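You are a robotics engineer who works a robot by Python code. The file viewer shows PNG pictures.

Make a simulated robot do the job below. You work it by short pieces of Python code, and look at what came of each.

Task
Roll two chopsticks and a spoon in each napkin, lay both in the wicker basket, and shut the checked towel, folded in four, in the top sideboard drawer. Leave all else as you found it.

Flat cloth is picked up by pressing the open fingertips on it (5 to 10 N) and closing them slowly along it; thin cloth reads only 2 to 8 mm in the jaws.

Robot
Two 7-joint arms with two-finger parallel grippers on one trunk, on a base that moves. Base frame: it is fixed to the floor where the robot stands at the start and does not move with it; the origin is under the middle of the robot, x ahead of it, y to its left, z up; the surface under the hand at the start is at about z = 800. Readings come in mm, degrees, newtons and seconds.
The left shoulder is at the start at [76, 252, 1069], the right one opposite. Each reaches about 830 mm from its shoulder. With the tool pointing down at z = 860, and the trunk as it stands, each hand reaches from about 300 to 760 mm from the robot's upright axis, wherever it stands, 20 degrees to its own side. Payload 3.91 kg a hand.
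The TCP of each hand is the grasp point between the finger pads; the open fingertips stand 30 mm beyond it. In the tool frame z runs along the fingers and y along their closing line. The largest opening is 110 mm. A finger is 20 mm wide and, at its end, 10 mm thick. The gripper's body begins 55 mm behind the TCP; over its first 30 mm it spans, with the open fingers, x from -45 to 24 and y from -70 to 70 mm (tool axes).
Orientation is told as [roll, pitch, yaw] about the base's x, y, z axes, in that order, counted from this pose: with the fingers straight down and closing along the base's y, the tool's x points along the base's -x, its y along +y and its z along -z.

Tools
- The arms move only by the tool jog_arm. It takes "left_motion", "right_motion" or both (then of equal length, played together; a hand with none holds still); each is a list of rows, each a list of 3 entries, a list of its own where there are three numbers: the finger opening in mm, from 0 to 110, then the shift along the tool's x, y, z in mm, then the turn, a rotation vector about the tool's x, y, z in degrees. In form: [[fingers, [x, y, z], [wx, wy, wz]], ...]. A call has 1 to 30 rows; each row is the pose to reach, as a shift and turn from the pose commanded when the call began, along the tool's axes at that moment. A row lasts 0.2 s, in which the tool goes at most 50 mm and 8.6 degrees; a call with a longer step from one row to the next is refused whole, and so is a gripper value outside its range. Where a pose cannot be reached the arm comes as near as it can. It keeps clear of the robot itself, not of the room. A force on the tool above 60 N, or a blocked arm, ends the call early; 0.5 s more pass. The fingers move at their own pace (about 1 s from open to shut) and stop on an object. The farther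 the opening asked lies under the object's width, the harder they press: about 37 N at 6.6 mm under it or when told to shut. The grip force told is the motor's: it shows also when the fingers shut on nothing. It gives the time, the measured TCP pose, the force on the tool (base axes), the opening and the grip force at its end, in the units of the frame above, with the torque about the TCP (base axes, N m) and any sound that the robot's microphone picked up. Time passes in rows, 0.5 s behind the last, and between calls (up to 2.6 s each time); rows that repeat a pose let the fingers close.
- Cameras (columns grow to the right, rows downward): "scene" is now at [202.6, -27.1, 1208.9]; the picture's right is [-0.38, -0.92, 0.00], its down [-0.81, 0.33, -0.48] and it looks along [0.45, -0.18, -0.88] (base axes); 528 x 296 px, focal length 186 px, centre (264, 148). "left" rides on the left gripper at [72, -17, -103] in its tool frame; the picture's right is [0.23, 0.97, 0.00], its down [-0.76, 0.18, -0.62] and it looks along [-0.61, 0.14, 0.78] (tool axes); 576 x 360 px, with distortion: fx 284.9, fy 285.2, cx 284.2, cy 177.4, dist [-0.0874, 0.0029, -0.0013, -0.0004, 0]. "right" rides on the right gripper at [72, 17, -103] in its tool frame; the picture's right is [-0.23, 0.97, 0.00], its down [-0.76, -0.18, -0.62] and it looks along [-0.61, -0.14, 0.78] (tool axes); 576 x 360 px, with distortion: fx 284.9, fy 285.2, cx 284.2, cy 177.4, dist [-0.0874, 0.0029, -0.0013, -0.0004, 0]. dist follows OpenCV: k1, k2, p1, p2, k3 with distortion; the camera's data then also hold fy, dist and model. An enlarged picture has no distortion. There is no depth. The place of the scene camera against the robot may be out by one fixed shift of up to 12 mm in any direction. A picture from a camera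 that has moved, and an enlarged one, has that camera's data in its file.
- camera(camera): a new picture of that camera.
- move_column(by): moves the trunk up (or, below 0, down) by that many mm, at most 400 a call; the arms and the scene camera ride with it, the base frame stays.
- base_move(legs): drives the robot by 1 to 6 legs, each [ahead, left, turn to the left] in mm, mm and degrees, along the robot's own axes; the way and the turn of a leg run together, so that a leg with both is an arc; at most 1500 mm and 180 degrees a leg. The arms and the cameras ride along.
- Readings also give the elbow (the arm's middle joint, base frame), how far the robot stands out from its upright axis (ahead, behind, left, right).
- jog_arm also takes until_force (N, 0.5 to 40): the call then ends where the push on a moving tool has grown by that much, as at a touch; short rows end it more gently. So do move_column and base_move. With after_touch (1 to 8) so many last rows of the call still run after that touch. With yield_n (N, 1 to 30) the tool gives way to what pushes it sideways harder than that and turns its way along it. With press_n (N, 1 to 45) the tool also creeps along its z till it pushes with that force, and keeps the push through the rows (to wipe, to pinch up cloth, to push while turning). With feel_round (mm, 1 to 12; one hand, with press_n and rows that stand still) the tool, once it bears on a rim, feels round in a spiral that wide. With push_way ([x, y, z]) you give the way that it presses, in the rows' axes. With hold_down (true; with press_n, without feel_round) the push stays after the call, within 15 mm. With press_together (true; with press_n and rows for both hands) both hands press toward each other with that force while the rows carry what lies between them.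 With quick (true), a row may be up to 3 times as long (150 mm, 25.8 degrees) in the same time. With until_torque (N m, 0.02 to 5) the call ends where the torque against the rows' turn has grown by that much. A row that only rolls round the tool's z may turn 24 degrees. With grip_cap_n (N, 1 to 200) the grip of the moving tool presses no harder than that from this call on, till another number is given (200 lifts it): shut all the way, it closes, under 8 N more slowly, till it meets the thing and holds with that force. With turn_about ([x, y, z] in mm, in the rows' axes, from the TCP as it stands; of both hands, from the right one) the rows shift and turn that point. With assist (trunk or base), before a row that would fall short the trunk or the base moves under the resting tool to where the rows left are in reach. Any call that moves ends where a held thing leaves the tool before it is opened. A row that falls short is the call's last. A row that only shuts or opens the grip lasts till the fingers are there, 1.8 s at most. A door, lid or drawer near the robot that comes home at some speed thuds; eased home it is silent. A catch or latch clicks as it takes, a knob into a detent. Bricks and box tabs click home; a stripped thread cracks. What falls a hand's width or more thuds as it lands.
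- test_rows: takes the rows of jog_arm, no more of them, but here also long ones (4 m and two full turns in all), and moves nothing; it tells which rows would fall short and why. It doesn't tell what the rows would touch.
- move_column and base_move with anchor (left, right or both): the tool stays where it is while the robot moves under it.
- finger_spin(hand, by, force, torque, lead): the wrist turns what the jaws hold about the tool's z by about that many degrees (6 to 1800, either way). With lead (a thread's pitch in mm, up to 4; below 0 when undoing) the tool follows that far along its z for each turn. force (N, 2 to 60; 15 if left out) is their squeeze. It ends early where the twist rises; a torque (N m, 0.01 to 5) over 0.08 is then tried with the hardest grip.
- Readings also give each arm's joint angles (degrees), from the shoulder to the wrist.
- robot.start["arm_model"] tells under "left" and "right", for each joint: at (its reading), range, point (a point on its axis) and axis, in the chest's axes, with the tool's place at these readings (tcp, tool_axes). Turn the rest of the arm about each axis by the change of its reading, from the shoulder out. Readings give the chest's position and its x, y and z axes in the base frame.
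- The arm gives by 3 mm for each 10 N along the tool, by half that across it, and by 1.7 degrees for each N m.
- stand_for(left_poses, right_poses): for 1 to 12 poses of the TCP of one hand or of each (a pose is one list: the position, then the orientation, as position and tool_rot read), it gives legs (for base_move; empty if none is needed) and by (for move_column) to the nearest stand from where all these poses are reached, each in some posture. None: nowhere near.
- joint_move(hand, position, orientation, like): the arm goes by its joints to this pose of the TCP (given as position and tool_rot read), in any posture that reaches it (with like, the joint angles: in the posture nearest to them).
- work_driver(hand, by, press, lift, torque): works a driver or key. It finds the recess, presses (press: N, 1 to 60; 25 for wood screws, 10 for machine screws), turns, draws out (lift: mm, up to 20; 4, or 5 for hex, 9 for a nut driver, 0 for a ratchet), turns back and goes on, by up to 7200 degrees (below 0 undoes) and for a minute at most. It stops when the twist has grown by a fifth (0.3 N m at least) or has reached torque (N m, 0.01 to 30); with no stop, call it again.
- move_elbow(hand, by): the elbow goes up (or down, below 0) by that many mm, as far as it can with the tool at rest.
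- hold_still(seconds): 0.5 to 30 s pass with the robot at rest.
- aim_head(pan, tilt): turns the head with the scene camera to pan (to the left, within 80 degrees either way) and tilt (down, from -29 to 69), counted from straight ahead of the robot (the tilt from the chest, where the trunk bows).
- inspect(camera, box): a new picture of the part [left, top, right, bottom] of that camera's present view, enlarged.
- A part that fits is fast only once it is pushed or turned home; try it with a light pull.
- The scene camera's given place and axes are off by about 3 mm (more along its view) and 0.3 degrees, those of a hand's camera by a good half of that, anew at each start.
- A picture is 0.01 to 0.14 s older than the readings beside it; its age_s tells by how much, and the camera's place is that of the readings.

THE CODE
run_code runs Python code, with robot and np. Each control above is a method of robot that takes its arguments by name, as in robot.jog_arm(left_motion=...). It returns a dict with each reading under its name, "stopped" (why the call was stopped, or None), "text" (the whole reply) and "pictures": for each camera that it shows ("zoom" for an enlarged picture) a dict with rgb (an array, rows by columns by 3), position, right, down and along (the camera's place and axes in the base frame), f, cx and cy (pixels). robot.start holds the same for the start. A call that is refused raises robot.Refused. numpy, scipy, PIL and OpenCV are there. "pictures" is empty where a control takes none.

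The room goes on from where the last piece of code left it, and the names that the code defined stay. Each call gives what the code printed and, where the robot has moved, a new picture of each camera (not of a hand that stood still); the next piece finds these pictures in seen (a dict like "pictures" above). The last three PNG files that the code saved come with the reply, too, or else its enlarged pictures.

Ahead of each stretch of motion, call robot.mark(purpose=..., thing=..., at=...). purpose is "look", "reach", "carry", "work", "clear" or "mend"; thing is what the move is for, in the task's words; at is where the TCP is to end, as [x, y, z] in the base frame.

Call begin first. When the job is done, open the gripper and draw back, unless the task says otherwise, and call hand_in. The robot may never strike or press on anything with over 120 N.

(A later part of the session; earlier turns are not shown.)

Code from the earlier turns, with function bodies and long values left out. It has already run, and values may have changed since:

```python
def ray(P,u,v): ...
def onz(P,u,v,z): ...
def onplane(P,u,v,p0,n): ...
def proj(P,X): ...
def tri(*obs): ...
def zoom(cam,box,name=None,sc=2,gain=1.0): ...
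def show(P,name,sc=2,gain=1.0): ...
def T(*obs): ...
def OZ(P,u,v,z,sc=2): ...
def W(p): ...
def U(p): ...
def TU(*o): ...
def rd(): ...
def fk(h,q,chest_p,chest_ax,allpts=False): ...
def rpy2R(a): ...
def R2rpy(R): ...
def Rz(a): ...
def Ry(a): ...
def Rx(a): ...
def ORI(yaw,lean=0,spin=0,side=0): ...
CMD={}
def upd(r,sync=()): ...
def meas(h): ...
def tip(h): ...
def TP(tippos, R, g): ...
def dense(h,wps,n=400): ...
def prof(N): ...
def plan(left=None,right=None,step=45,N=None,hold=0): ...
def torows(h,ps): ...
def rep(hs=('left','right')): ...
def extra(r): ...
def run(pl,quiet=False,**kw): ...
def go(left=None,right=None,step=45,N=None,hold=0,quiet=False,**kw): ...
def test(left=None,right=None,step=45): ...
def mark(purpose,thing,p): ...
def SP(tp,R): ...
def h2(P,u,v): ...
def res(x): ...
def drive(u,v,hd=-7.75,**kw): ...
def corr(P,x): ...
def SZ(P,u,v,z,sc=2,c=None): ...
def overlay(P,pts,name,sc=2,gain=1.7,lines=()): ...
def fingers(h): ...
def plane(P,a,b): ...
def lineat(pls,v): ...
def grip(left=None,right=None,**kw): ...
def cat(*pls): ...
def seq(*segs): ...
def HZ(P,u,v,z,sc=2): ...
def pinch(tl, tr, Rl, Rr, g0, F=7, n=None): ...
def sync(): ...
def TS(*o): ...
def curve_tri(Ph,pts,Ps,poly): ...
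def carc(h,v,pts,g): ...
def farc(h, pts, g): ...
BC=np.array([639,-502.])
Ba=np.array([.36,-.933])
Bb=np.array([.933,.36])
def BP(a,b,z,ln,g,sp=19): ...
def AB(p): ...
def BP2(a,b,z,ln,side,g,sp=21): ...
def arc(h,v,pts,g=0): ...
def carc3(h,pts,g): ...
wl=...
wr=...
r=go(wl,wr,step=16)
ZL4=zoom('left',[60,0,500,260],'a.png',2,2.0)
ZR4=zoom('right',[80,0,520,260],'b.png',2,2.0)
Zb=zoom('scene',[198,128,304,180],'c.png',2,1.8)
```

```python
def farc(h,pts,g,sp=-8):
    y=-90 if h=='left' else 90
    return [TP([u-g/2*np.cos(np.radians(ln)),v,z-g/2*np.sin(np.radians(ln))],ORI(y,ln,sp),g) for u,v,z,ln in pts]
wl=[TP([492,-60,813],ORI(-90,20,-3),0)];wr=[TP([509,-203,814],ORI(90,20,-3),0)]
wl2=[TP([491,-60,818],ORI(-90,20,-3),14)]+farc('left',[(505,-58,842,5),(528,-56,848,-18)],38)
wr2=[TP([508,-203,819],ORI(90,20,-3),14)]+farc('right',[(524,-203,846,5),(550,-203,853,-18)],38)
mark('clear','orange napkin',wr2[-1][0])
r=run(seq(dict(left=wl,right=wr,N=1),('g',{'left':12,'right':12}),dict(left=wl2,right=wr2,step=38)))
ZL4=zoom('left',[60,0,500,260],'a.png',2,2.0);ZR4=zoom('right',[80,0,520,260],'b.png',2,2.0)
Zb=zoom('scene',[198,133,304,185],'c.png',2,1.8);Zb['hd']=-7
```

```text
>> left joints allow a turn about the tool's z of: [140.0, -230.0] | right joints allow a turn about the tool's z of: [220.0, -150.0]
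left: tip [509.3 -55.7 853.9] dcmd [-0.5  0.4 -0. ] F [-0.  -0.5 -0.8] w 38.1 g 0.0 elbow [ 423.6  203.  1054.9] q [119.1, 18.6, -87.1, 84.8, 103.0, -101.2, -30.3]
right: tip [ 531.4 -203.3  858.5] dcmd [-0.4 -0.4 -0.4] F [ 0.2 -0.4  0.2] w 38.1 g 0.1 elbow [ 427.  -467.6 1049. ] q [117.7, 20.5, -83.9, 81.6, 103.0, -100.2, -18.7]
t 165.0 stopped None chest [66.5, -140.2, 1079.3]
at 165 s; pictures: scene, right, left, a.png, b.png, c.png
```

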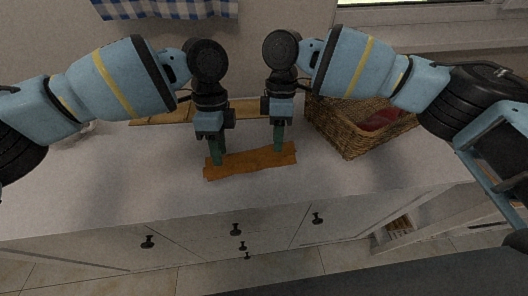

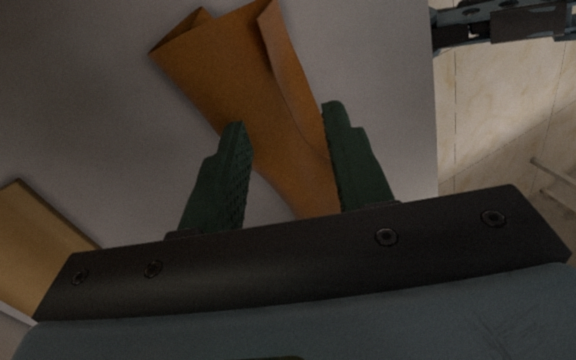

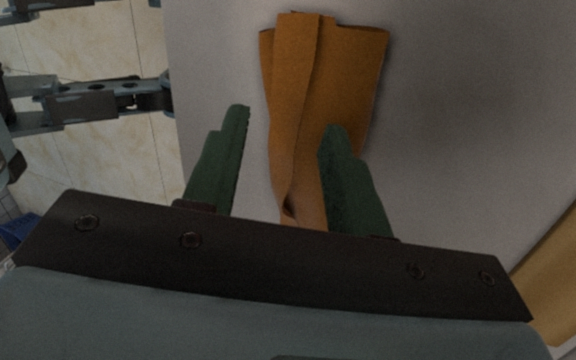

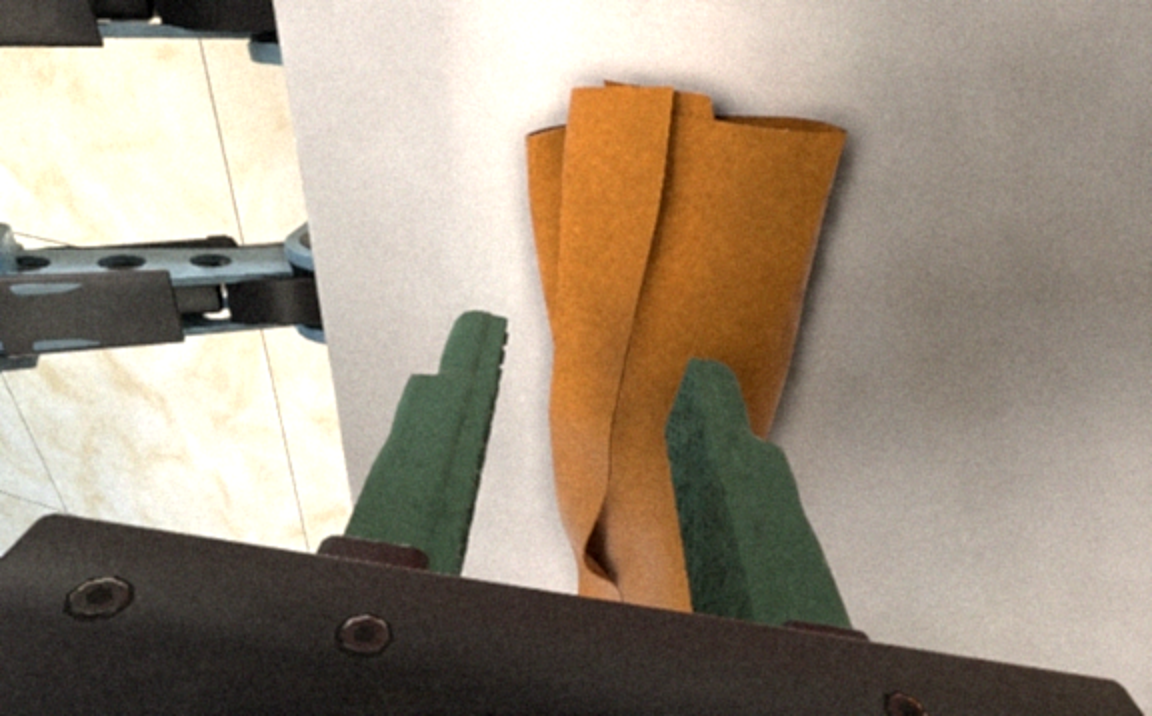

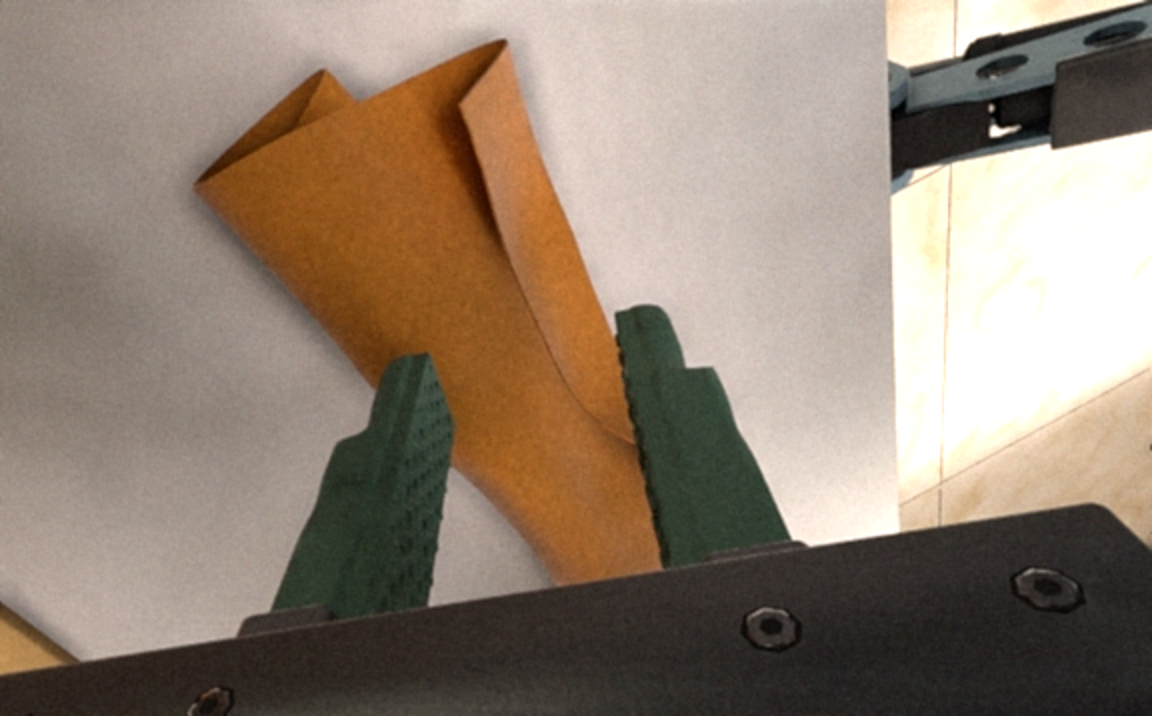

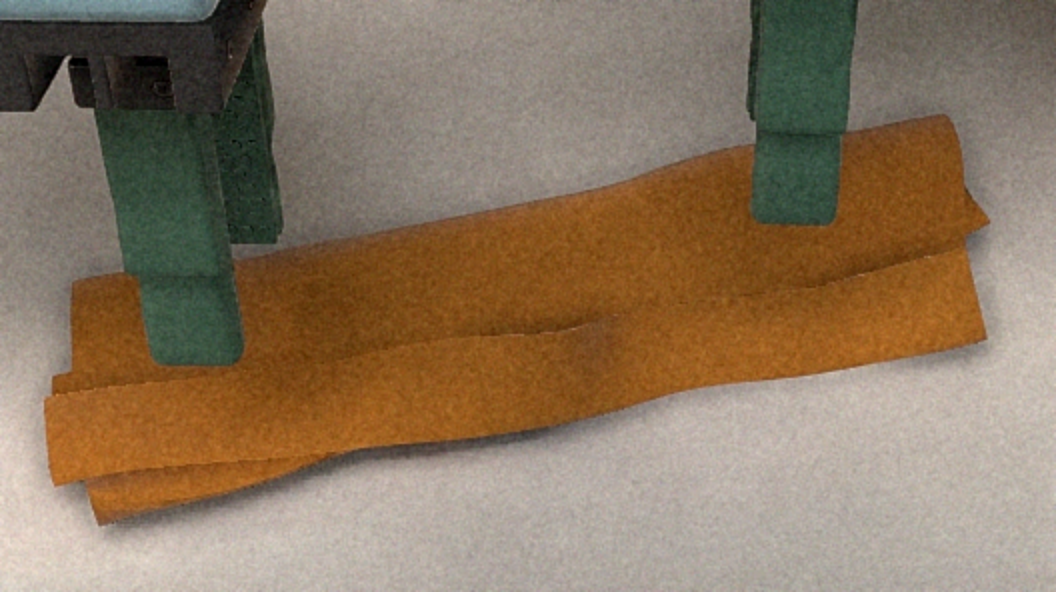

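```python
apex=[(55,485),(130,470),(220,463),(300,457),(350,451),(450,441),(550,425),(620,407),(680,391),(800,375),(900,357),(987,339)]
hem=[(45,397),(130,383),(220,374),(320,364),(420,343),(520,334),(600,322),(680,303),(780,290),(870,274),(967,247)]
for o in curve_tri(ZL4,[(572,88),(562,200),(555,320),(550,420),(560,510)],Zb,apex):print('L apex',o)
for o in curve_tri(ZL4,[(673,88),(660,200),(632,320),(612,440),(600,510)],Zb,hem):print('L hem',o)
for o in curve_tri(ZR4,[(506,40),(530,130),(570,220),(605,310)],Zb,apex):print('R apex',o)
for o in curve_tri(ZR4,[(460,104),(485,180),(515,280),(560,375),(610,430)],Zb,hem):print('R hem',o)
print('L near',TS((ZL4,527,135),(Zb,100,525)),'far',TS((ZL4,847,130),(Zb,73,283)),'inner apex',TS((ZL4,711,97),(Zb,53,375)))
print('R near',TS((ZR4,324,69),(Zb,989,222)),'far',TS((ZR4,195,186),(Zb,947,115)))
print('far line',[SZ(Zb,u,v,813) for u,v in[(240,260),(400,228),(600,186),(700,156)]])
```

```text
L apex (array([485.1,  -6.4, 809.3]), 0.1)
L apex (array([485.3, -31.4, 811.2]), 0.1)
L apex (array([485.2, -64.7, 809.5]), 0.1)
L apex (array([485.7, -98.9, 808.4]), 0.1)
L apex (array([ 490.6, -137.7,  803.8]), 0.0)
L hem (array([510.1,  -3.1, 812.4]), 0.1)
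L hem (array([511.1, -26.6, 813. ]), 0.1)
L hem (array([509.1, -57.4, 815.6]), 0.1)
L hem (array([509.1, -93.3, 819.5]), 0.1)
L hem (array([ 508.8, -119.1,  820.7]), 0.1)
R apex (array([ 498.8, -255.7,  807.2]), 2.3)
R apex (array([ 499. , -237.4,  805.6]), 0.0)
R apex (array([ 496.5, -211.7,  805.7]), 0.2)
R apex (array([ 494.9, -181.8,  806. ]), 0.1)
R hem (array([ 517.8, -251.5,  825. ]), 1.8)
R hem (array([ 517.6, -235.8,  822.1]), 0.2)
R hem (array([ 518.8, -207.1,  814.4]), 0.1)
R hem (array([ 516.9, -174.2,  815. ]), 0.1)
R hem (array([ 509.7, -151.5,  821.3]), 0.1)
L near (array([473. , -17. , 808.1]), [1.4, 1.4]) far (array([548.9,  -5.3, 809.4]), [1.0, 1.0]) inner apex (array([518.1,  -2.7, 810.9]), [1.2, 1.2])
R near (array([ 540.4, -266.6,  803.6]), [2.1, 2.1]) far (array([ 578.1, -260. ,  809. ]), [0.1, 0.1])
far line [array([547.8, -51.2, 813. ]), array([553.4, -95.9, 813. ]), array([ 561.3, -153.6,  813. ]), array([ 568.7, -183.7,  813. ])]
at 165 s; pictures: none, as the robot has not moved
```

```python
def blade(h,pts,g):
    y=-90 if h=='left' else 90;out=[]
    for u,v,z,ln,sp in pts:
        R=ORI(y,ln,sp);d=Rz(sp)@np.array([np.cos(np.radians(ln)),0,np.sin(np.radians(ln))])
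        out.append(TP(np.array([u,v,z])-g/2*d,R,g))
    return out
wr1=blade('right',[(540,-236,838,-20,-12),(530,-240,820,-20,-14)],50)
wr2=blade('right',[(519,-240,815.5,-20,-16),(509,-234,814,-16,-22),(504,-215,814.5,-12,-30),(502,-185,816,-10,-30),(499,-150,819,-10,-30),(495,-110,821,-10,-30),(493,-70,819.5,-10,-30),(492,-35,818.5,-10,-30),(486,-12,818,-10,-30),(465,0,820,-10,-30)],50)
wl=[TP([500,40,885],ORI(-90,-5,-3),30),TP([490,190,900],ORI(-90,0,0),30)]
r=test(left=wl,right=wr1)
keep=dict(CMD)
r=test(left=wl+[wl[-1]]*0,right=wr1+wr2)
```

```text
7 rows: every row is in reach
10 rows: every row is in reach
at 165 s; pictures: scene
```

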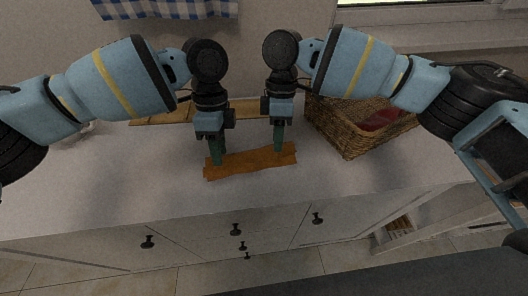

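```python
mark('mend','orange napkin',wr2[5][0])
r=go(left=wl,right=wr1,step=44,quiet=True)
r=go(right=wr2[:6],step=16)
ZR4=zoom('right',[80,0,520,260],'b.png',2,2.0)
Zb=zoom('scene',[198,138,304,190],'c.png',2,1.8);Zb['hd']=-7
```

```text
>> left joints allow a turn about the tool's z of: [130.0, -210.0] | right joints allow a turn about the tool's z of: [190.0, -160.0]
  >> right joints allow a turn about the tool's z of: [150.0, -190.0]
right: tip [473.3 -98.4 825.5] dcmd [-0.2 -0.8  0.1] F [ 0.2 -0.5  0.7] w 50.1 g 0.1 elbow [ 435.6 -418.2 1039. ] q [116.6, 11.9, -88.2, 93.4, 94.6, -87.3, 21.9]
t 170.4 stopped None chest [66.6, -140.1, 1078.9]
at 170 s; pictures: scene, right, left, b.png, c.png
```

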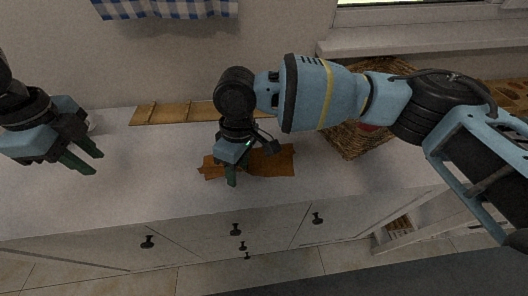

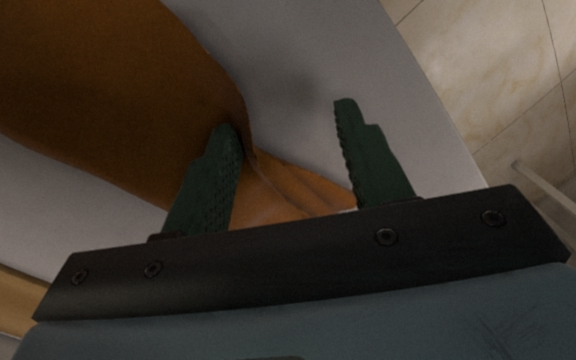

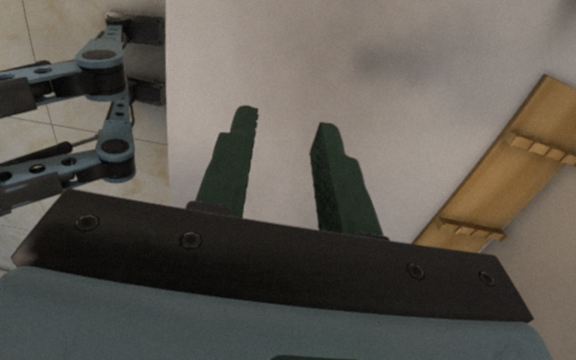

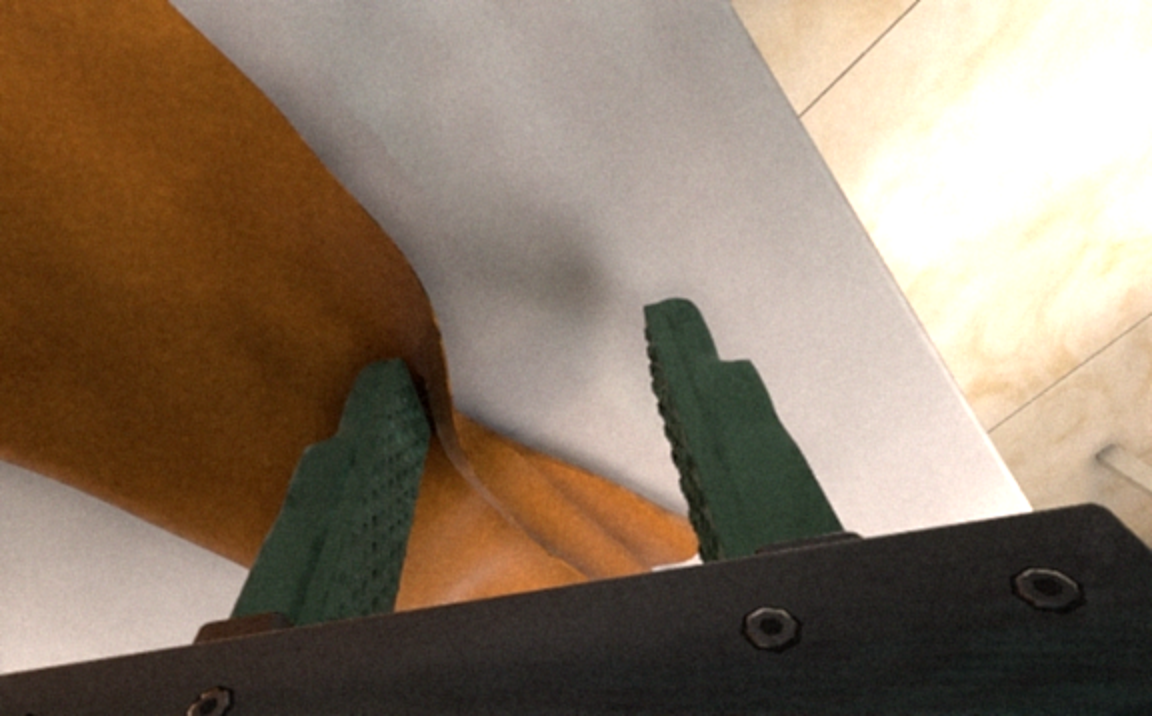

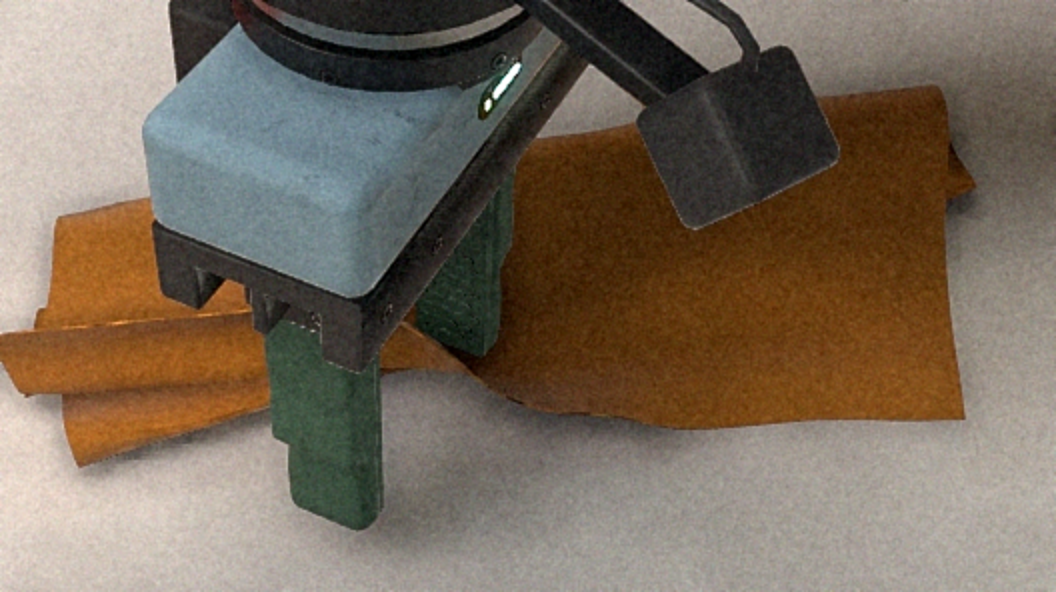

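```python
wr3=blade('right',[(494,-70,820,-10,-30),(493,-35,819,-10,-30),(487,-10,819,-10,-30),(468,6,821,-10,-28),(452,8,836,-8,-24)],50)
mark('mend','orange napkin',wr3[-1][0])
r=go(right=wr3,step=16)
ZR4=zoom('right',[80,0,520,260],'b.png',2,2.0)
Zb=zoom('scene',[192,138,304,194],'c.png',2,1.8);Zb['hd']=-7
```

```text
>> right joints allow a turn about the tool's z of: [150.0, -190.0]
right: tip [429.1  17.5 839.1] dcmd [-0.1 -0.6 -0.4] F [0.7 0.1 0.2] w 50.1 g 0.0 elbow [ 428.5 -302.1 1049. ] q [118.4, -8.1, -88.1, 81.4, 93.9, -88.6, 24.2]
t 172.9 stopped None chest [66.7, -140.1, 1078.4]
at 173 s; pictures: scene, right, b.png, c.png
```

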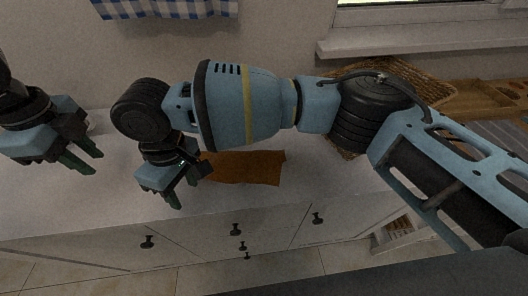

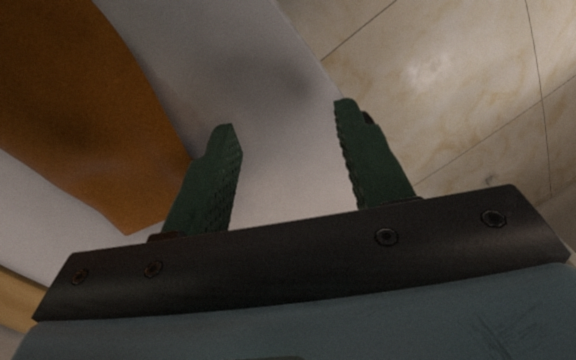

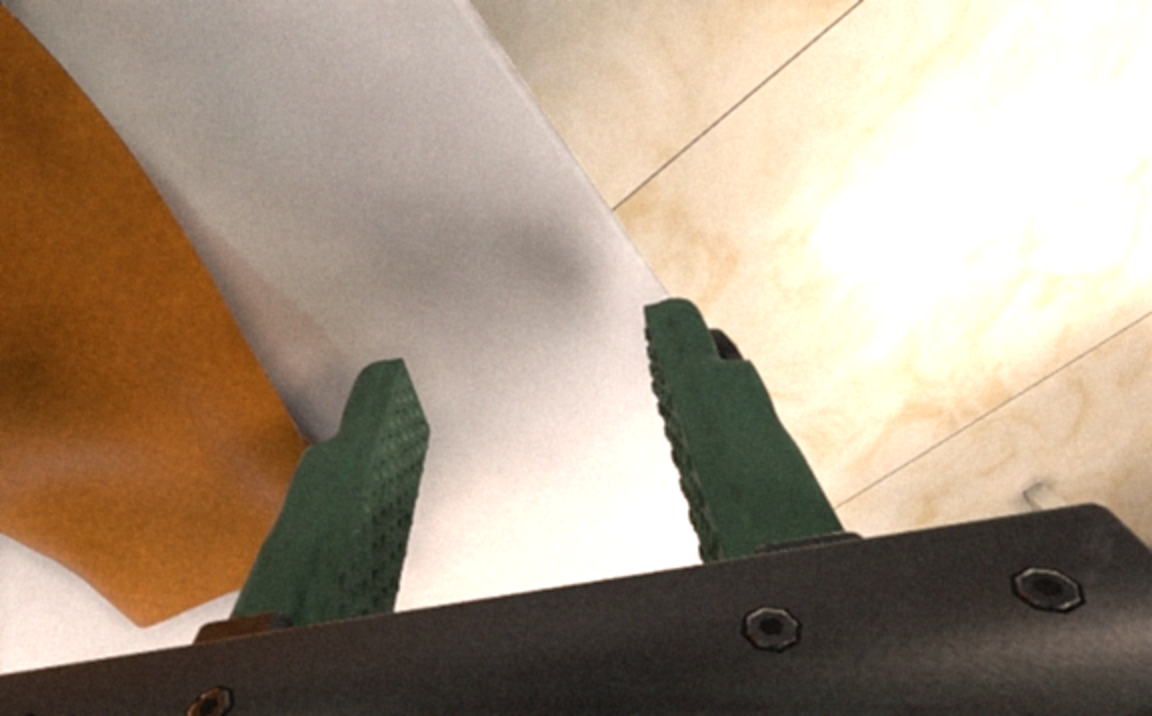

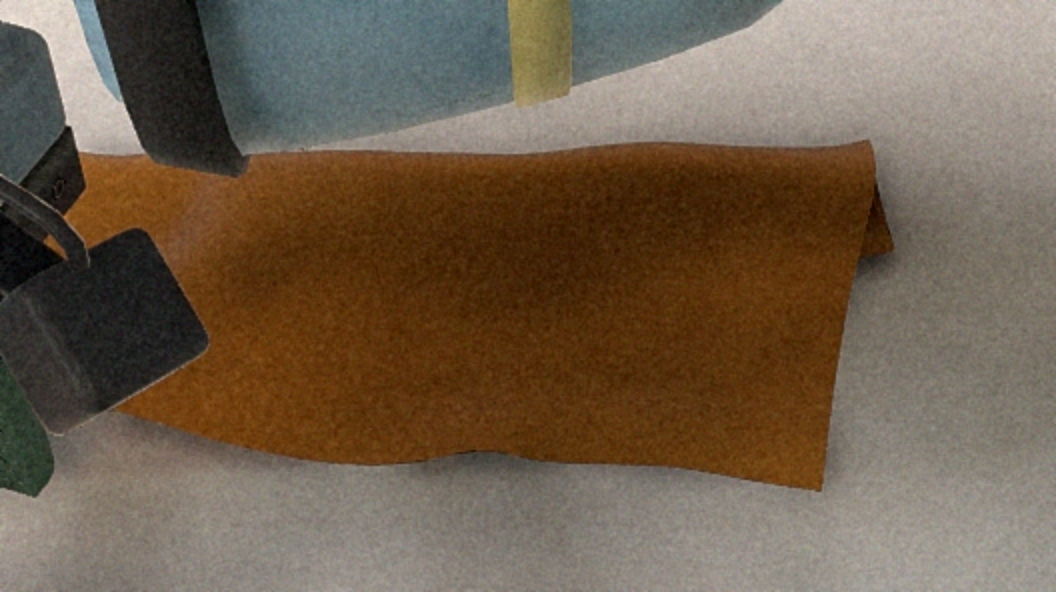

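```python
print('far',[SZ(Zb,u,v,813) for u,v in[(90,152),(320,149),(520,153),(650,143),(870,140)]],'hem',[SZ(Zb,u,v,802) for u,v in[(125,410),(350,464),(650,466),(822,490)]],'R near',SZ(Zb,892,250,804),'L far',HZ(ZR4,143,626,814))
w=TP([525,-95,862],ORI(90,0,-8),76)
mark('reach','orange roll',w[0]);r=go(right=[TP([470,-30,865],ORI(90,-3,-15),60),w],step=42)
ZR4=zoom('right',[80,0,520,260],'b.png',2,2.0)
Zb=zoom('scene',[185,135,300,197],'c.png',2,1.8);Zb['hd']=-7
```

```text
far [array([570.7,   6.1, 813. ]), array([563.2, -62.1, 813. ]), array([ 554.3, -121.4,  813. ]), array([ 553.2, -160.5,  813. ]), array([ 546.1, -226.4,  813. ])] hem [array([487.8,  -6.7, 802. ]), array([463.4, -68. , 802. ]), array([ 452.6, -148.4,  802. ]), array([ 439.8, -193.4,  802. ])] R near [ 512.  -227.1  804. ] L far [578.9  16.7 814. ]
  >> right joints allow a turn about the tool's z of: [170.0, -160.0]
right: tip [525.  -94.7 861.8] dcmd [ 0.3  0.4 -0.2] F [ 0.  -0.1  0.4] w 76.2 g 0.1 elbow [ 437.6 -389.8 1071.8] q [121.9, 7.1, -88.3, 85.4, 90.4, -92.0, -3.2]
t 174.4 stopped None chest [66.1, -139.9, 1081.1]
at 174 s; pictures: scene, right, b.png, c.png
```

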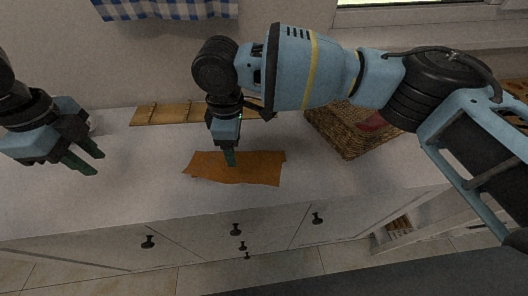

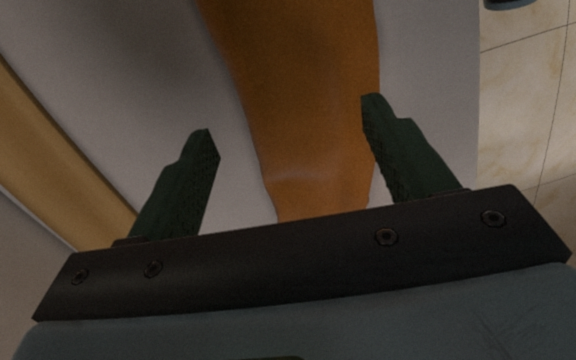

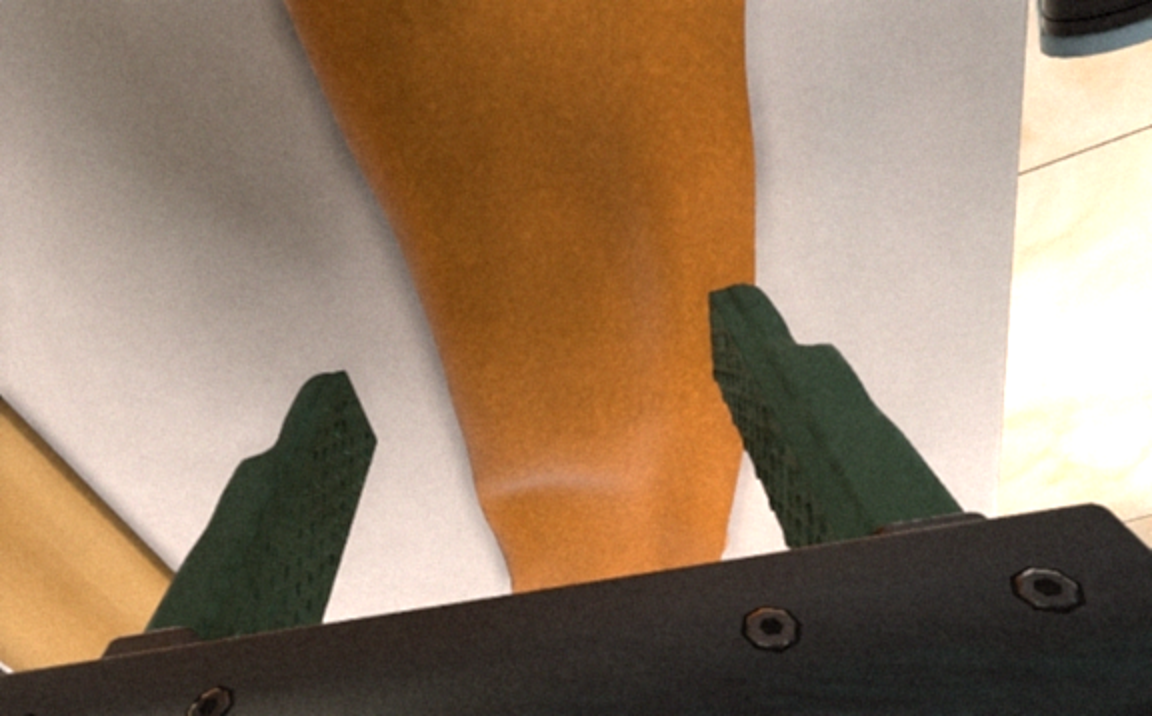

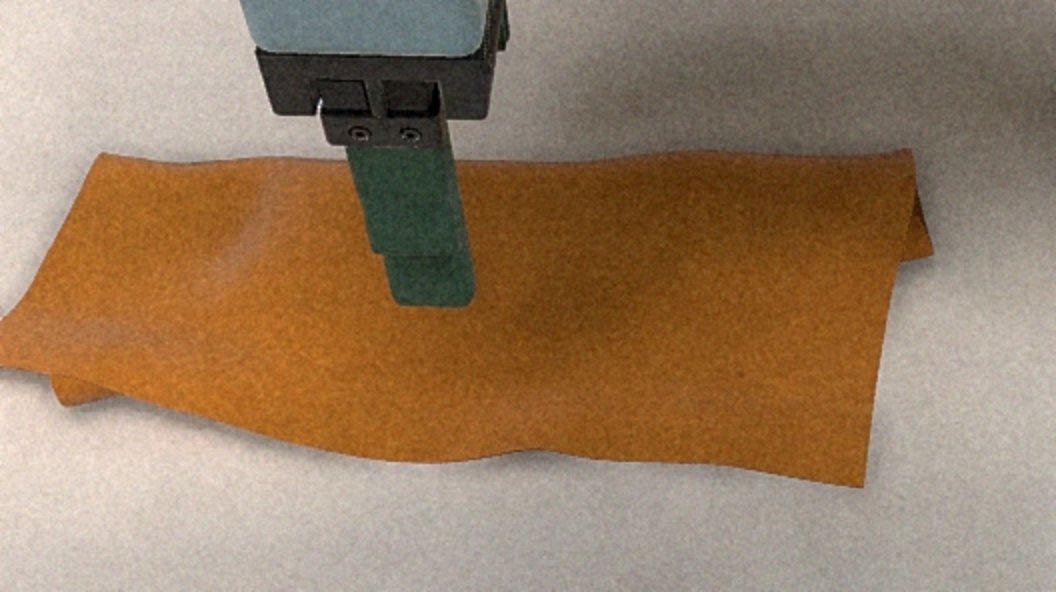

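```python
print('bowl end',TS((ZR4,545,483),(Zb,258,222)),HZ(ZR4,545,483,820))
print('far',[HZ(ZR4,u,v,817) for u,v in[(285,0),(340,120),(405,260),(450,380),(478,495),(512,590)]])
print('shoulder',[HZ(ZR4,u,v,815) for u,v in[(655,230),(650,420)]],'hem',[HZ(ZR4,u,v,807) for u,v in[(745,0),(755,200),(742,460),(722,555)]])
print('ends',SZ(Zb,101,153,812),SZ(Zb,70,405,804),SZ(Zb,912,149,812),SZ(Zb,933,255,804),SZ(Zb,864,487,802))
Zc=zoom('scene',[170,140,230,190],'a.png',2,2.2)
```

```text
bowl end (array([545.5, -25.7, 808.5]), [0.8, 0.8]) [542.2 -34.9 820. ]
far [array([ 549.7, -176.4,  817. ]), array([ 550.7, -152.2,  817. ]), array([ 551.8, -117.1,  817. ]), array([555.9, -79.9, 817. ]), array([566. , -36.2, 817. ]), array([572.7,  11.5, 817. ])]
shoulder [array([487.4, -99.9, 815. ]), array([503.6, -42.9, 815. ])] hem [array([ 455. , -139.5,  807. ]), array([459.9, -94.9, 807. ]), array([478.1,  -9.9, 807. ]), array([493.3,  33.1, 807. ])]
ends [576.1  23.3 812. ] [492.3  26.5 804. ] [ 546.4 -226.9  812. ] [ 511.8 -227.4  804. ] [ 439.9 -193.3  802. ]
at 174 s; pictures: a.png
```

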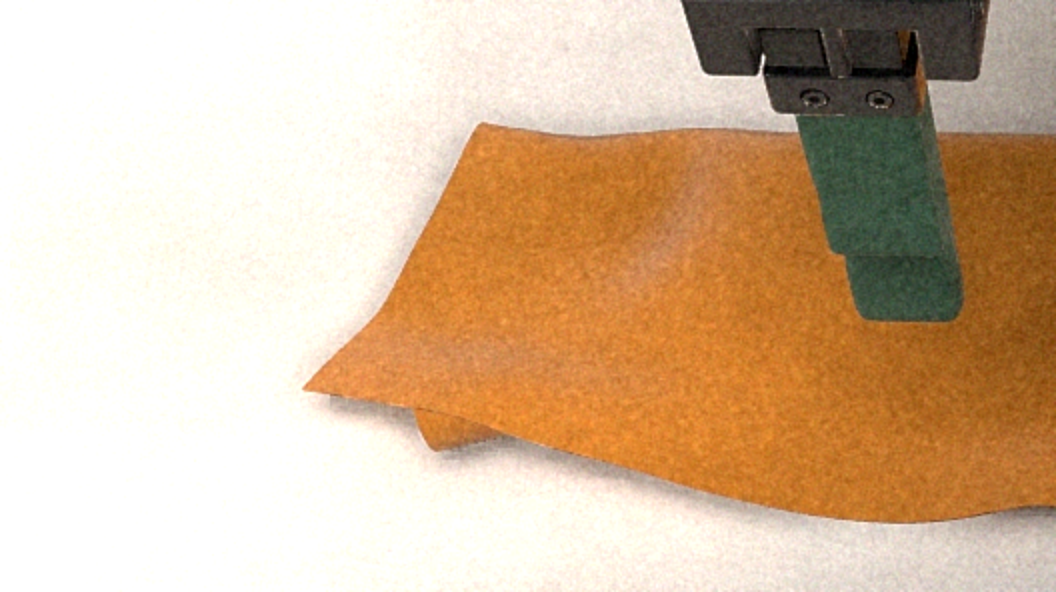

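```python
rep()
```

```text
left: tip [488.8 190.  900.6] dcmd [-1.2 -0.   0.6] F [0.3 0.1 0. ] w 30.2 g 0.1 elbow [ 273.7  406.6 1083. ] q [124.9, 63.0, -85.0, 114.1, 94.6, -96.8, -38.8]
right: tip [525.  -94.7 861.8] dcmd [ 0.3  0.4 -0.2] F [ 0.  -0.1  0.4] w 76.2 g 0.1 elbow [ 437.6 -389.8 1071.8] q [121.9, 7.1, -88.3, 85.4, 90.4, -92.0, -3.2]
t 174.4 stopped None chest [66.1, -139.9, 1081.1]
at 174 s; pictures: none, as the robot has not moved
```

```python
Pr=robot.camera(camera='right')['pictures']['right']
Zr=zoom('right',[0,0,576,360],'r.png')
Ps=robot.camera(camera='scene')['pictures']['scene']
show(Ps,'s.png',2)
Zs=zoom('scene',[180,60,420,200],'zs.png')
print(Zr['rgb'].shape,Zs['rgb'].shape)
```

```text
(358, 576, 3) (296, 528, 3)
at 174 s; pictures: r.png, s.png, zs.png
```

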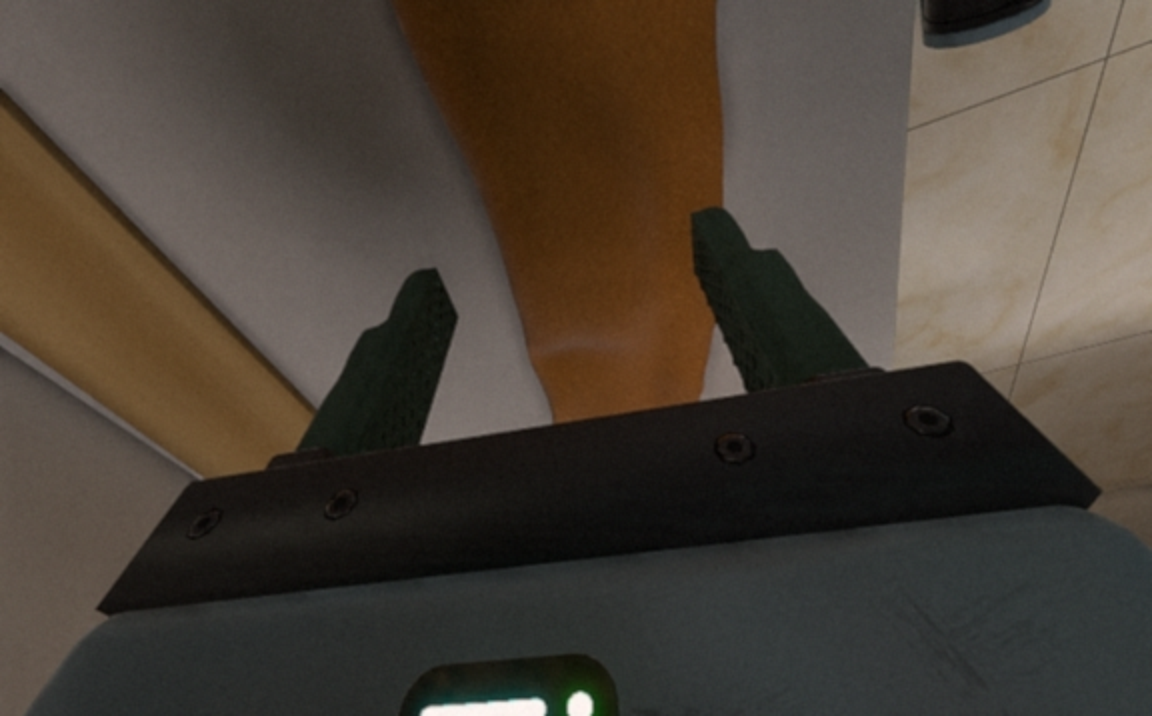

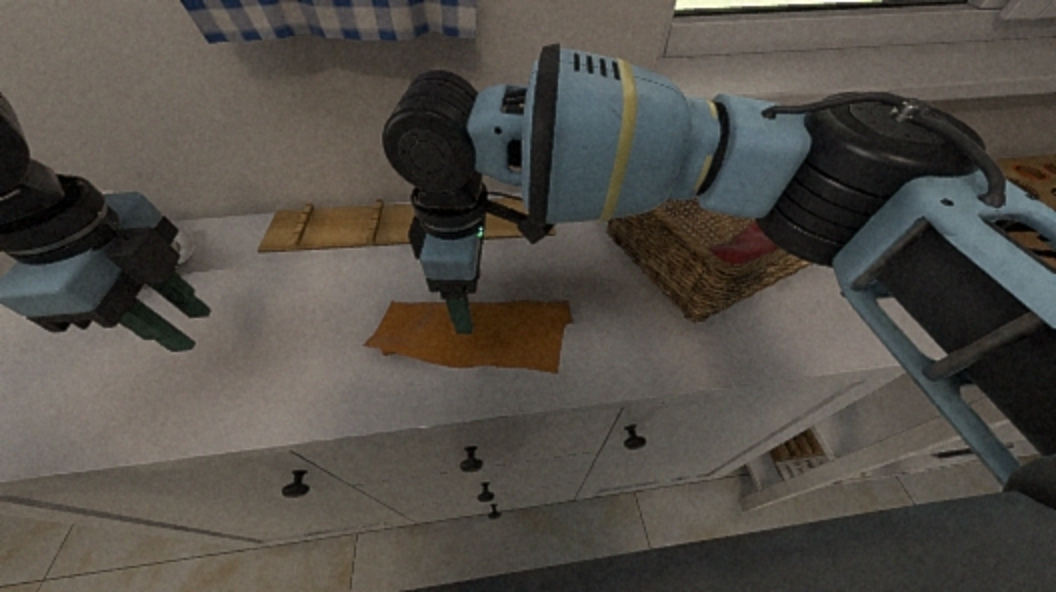

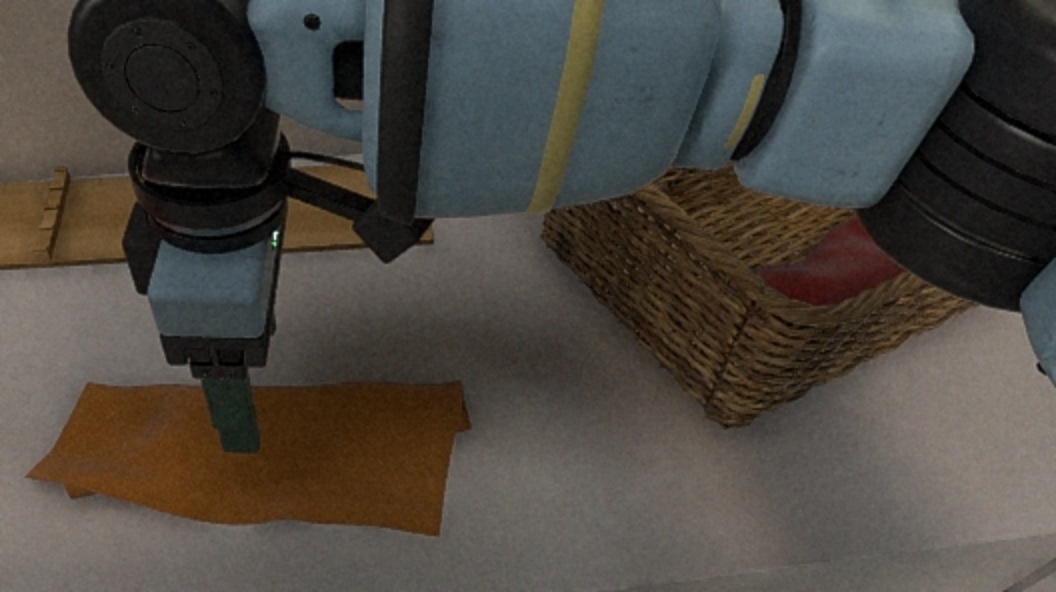

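```python
Rg=ORI(90,0,-5)
def BQ(a,b,z,ln,g,sp=-159):
    p=BC+a*Ba+b*Bb
    # lean about the basket's long axis (fingers toward +b)
    return TP([p[0],p[1],z],Rz(21)@Ry(-ln)@Rz(sp-21)@ORI(90,0,0),g)
path=[TP([528,-68,808],Rg,78),TP([528,-72,880],Rg,20),TP([535,-150,960],ORI(90,0,-55),20),TP([555,-270,1005],ORI(90,0,-115),20),TP([600,-420,1015],ORI(90,0,-155),20),BQ(30,0,1000,0,20),BQ(30,5,880,5,20),BQ(30,47,825,15,20)]
r=test(right=path,step=60)
print(robot.start['arm_model']['right'] if 0 else [j['range'] for j in robot.start['arm_model']['right']['joints']] if 'joints' in robot.start['arm_model']['right'] else robot.start['arm_model']['right'])
```

```text
23 rows: every row is in reach
{'at': [49.66, 64.08, -28.7, 143.71, 68.28, -104.71, 61.05], 'range': [[-66.0, 170.0], [-23.0, 147.0], [-147.0, 147.0], [2.0, 144.0], [-164.0, 164.0], [-115.0, 115.0], [-172.0, 172.0]], 'point': [[20.0, -182.0, 0.0], [20.0, -252.0, 0.0], [53.3, -341.8, -28.3], [157.8, -545.0, -82.5], [211.2, -472.4, -33.1], [266.0, -295.0, 62.7], [294.8, -295.1, 15.8]], 'axis': [[0.0, -1.0, 0.0], [-0.6473, 0.0, -0.7622], [0.3332, -0.8994, -0.283], [-0.2905, -0.3835, 0.8767], [0.2623, 0.8492, 0.4584], [0.7474, -0.4792, 0.4601], [0.5238, -0.001, -0.8518]], 'slides': [False, False, False, False, False, False, False], 'tcp': [365.5, -295.2, -99.2], 'tool_axes': [[-0.8518, -0.0054, -0.5238], [-0.0041, 1.0, -0.0037], [0.5238, -0.001, -0.8518]]}
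at 174 s; pictures: scene
```

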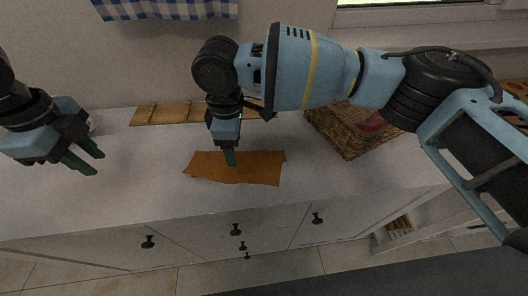

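```python
mark('reach','orange napkin roll',[528,-68,838])
r=go(right=[TP([527,-74,835],Rg,78),TP([528,-68,808.5],Rg,78)],step=25)
r=run(seq(('g',{'right':50}),('g',{'right':20})),grip_cap_n=12)
Zr=zoom('right',[0,0,576,360],'r.png')
Zs=zoom('scene',[150,100,330,220],'zs.png')
```

```text
>> right joints allow a turn about the tool's z of: [180.0, -160.0]
right: tip [527.6 -68.2 808.6] dcmd [-0.1 -0.   0.1] F [0.3 0.1 0.4] w 79.0 g 0.1 elbow [ 436.6 -361.3 1046. ] q [118.4, 2.1, -92.3, 79.6, 87.5, -87.4, -6.8]
t 175.5 stopped None chest [66.8, -139.9, 1078.4]
  >> right joints allow a turn about the tool's z of: [180.0, -160.0]
right: tip [527.4 -68.2 808.4] dcmd [-0.3 -0.2 -0.1] F [ 0.1 -0.2  2.2] w 39.2 g 10.8 elbow [ 436.6 -361.3 1046. ] q [118.3, 2.2, -92.2, 79.6, 87.4, -87.3, -6.8]
t 179.0 stopped None chest [66.6, -140.0, 1078.5]
at 179 s; pictures: scene, right, r.png, zs.png
```

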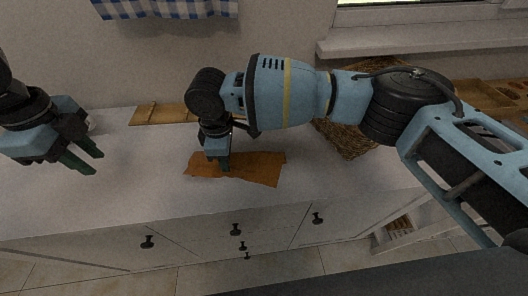

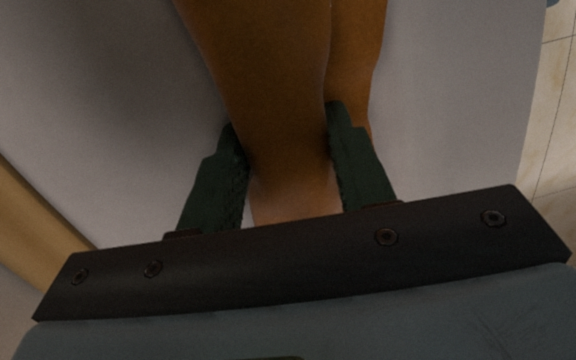

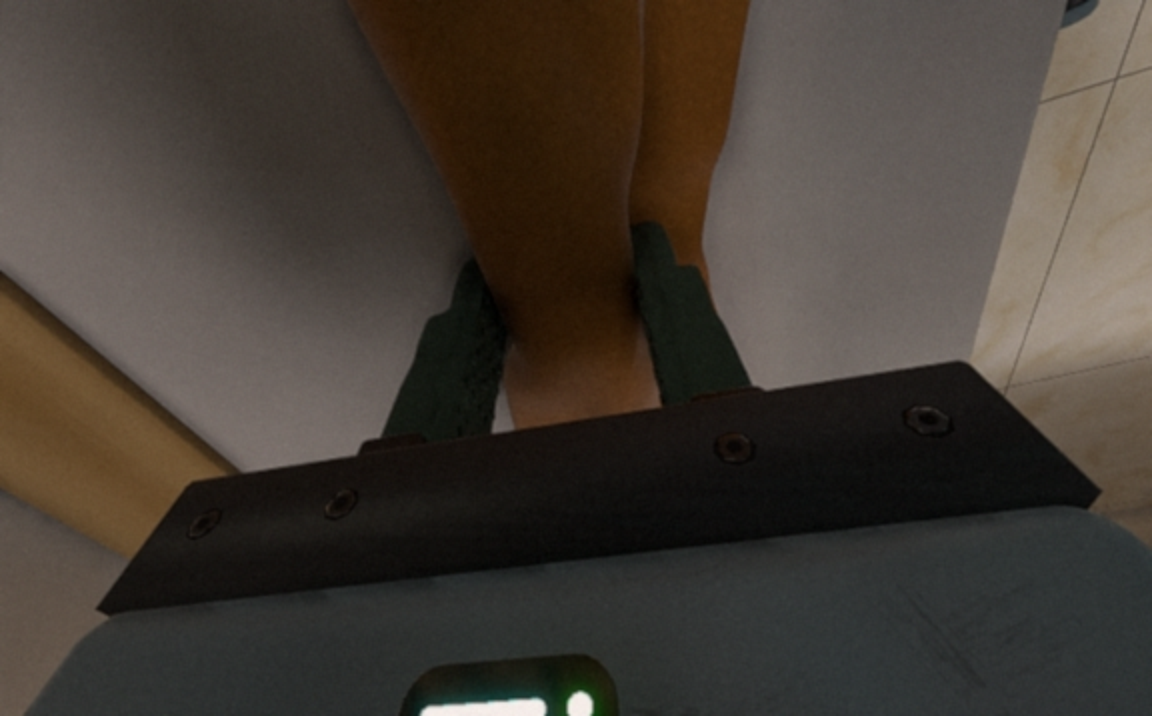

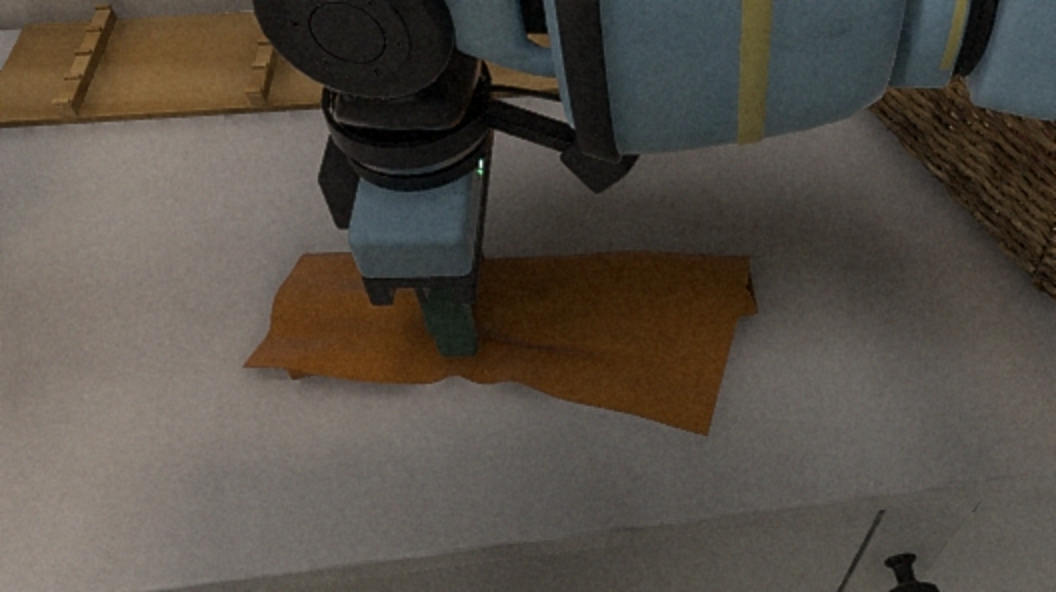

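```python
mark('carry','orange napkin roll',[530,-85,915])
r=go(right=[TP([528,-69,835],Rg,20),TP([530,-85,885],ORI(90,0,-10),20)],step=18)
Zr=zoom('right',[0,0,576,360],'r.png')
Zs=zoom('scene',[150,80,350,220],'zs.png')
Zl=zoom('left',[0,0,576,360],'l.png')
```

```text
>> right joints allow a turn about the tool's z of: [170.0, -160.0] | stopped in row 5 (right hand): the held thing left the tool; the commanded pose is now the measured one
right: tip [528.9 -78.8 871. ] dcmd [0. 0. 0.] F [ 0.3 -0.3  0.7] w 25.8 g 0.0 elbow [ 438.2 -372.5 1076. ] q [123.0, 4.1, -87.4, 81.7, 91.1, -93.0, -3.3]
t 180.3 stopped stopped in row 5 (right hand): the held thing left the tool; the commanded pose is now the measured one chest [66.7, -140.0, 1078.5]
at 183 s; pictures: scene, right, r.png, zs.png, l.png
```

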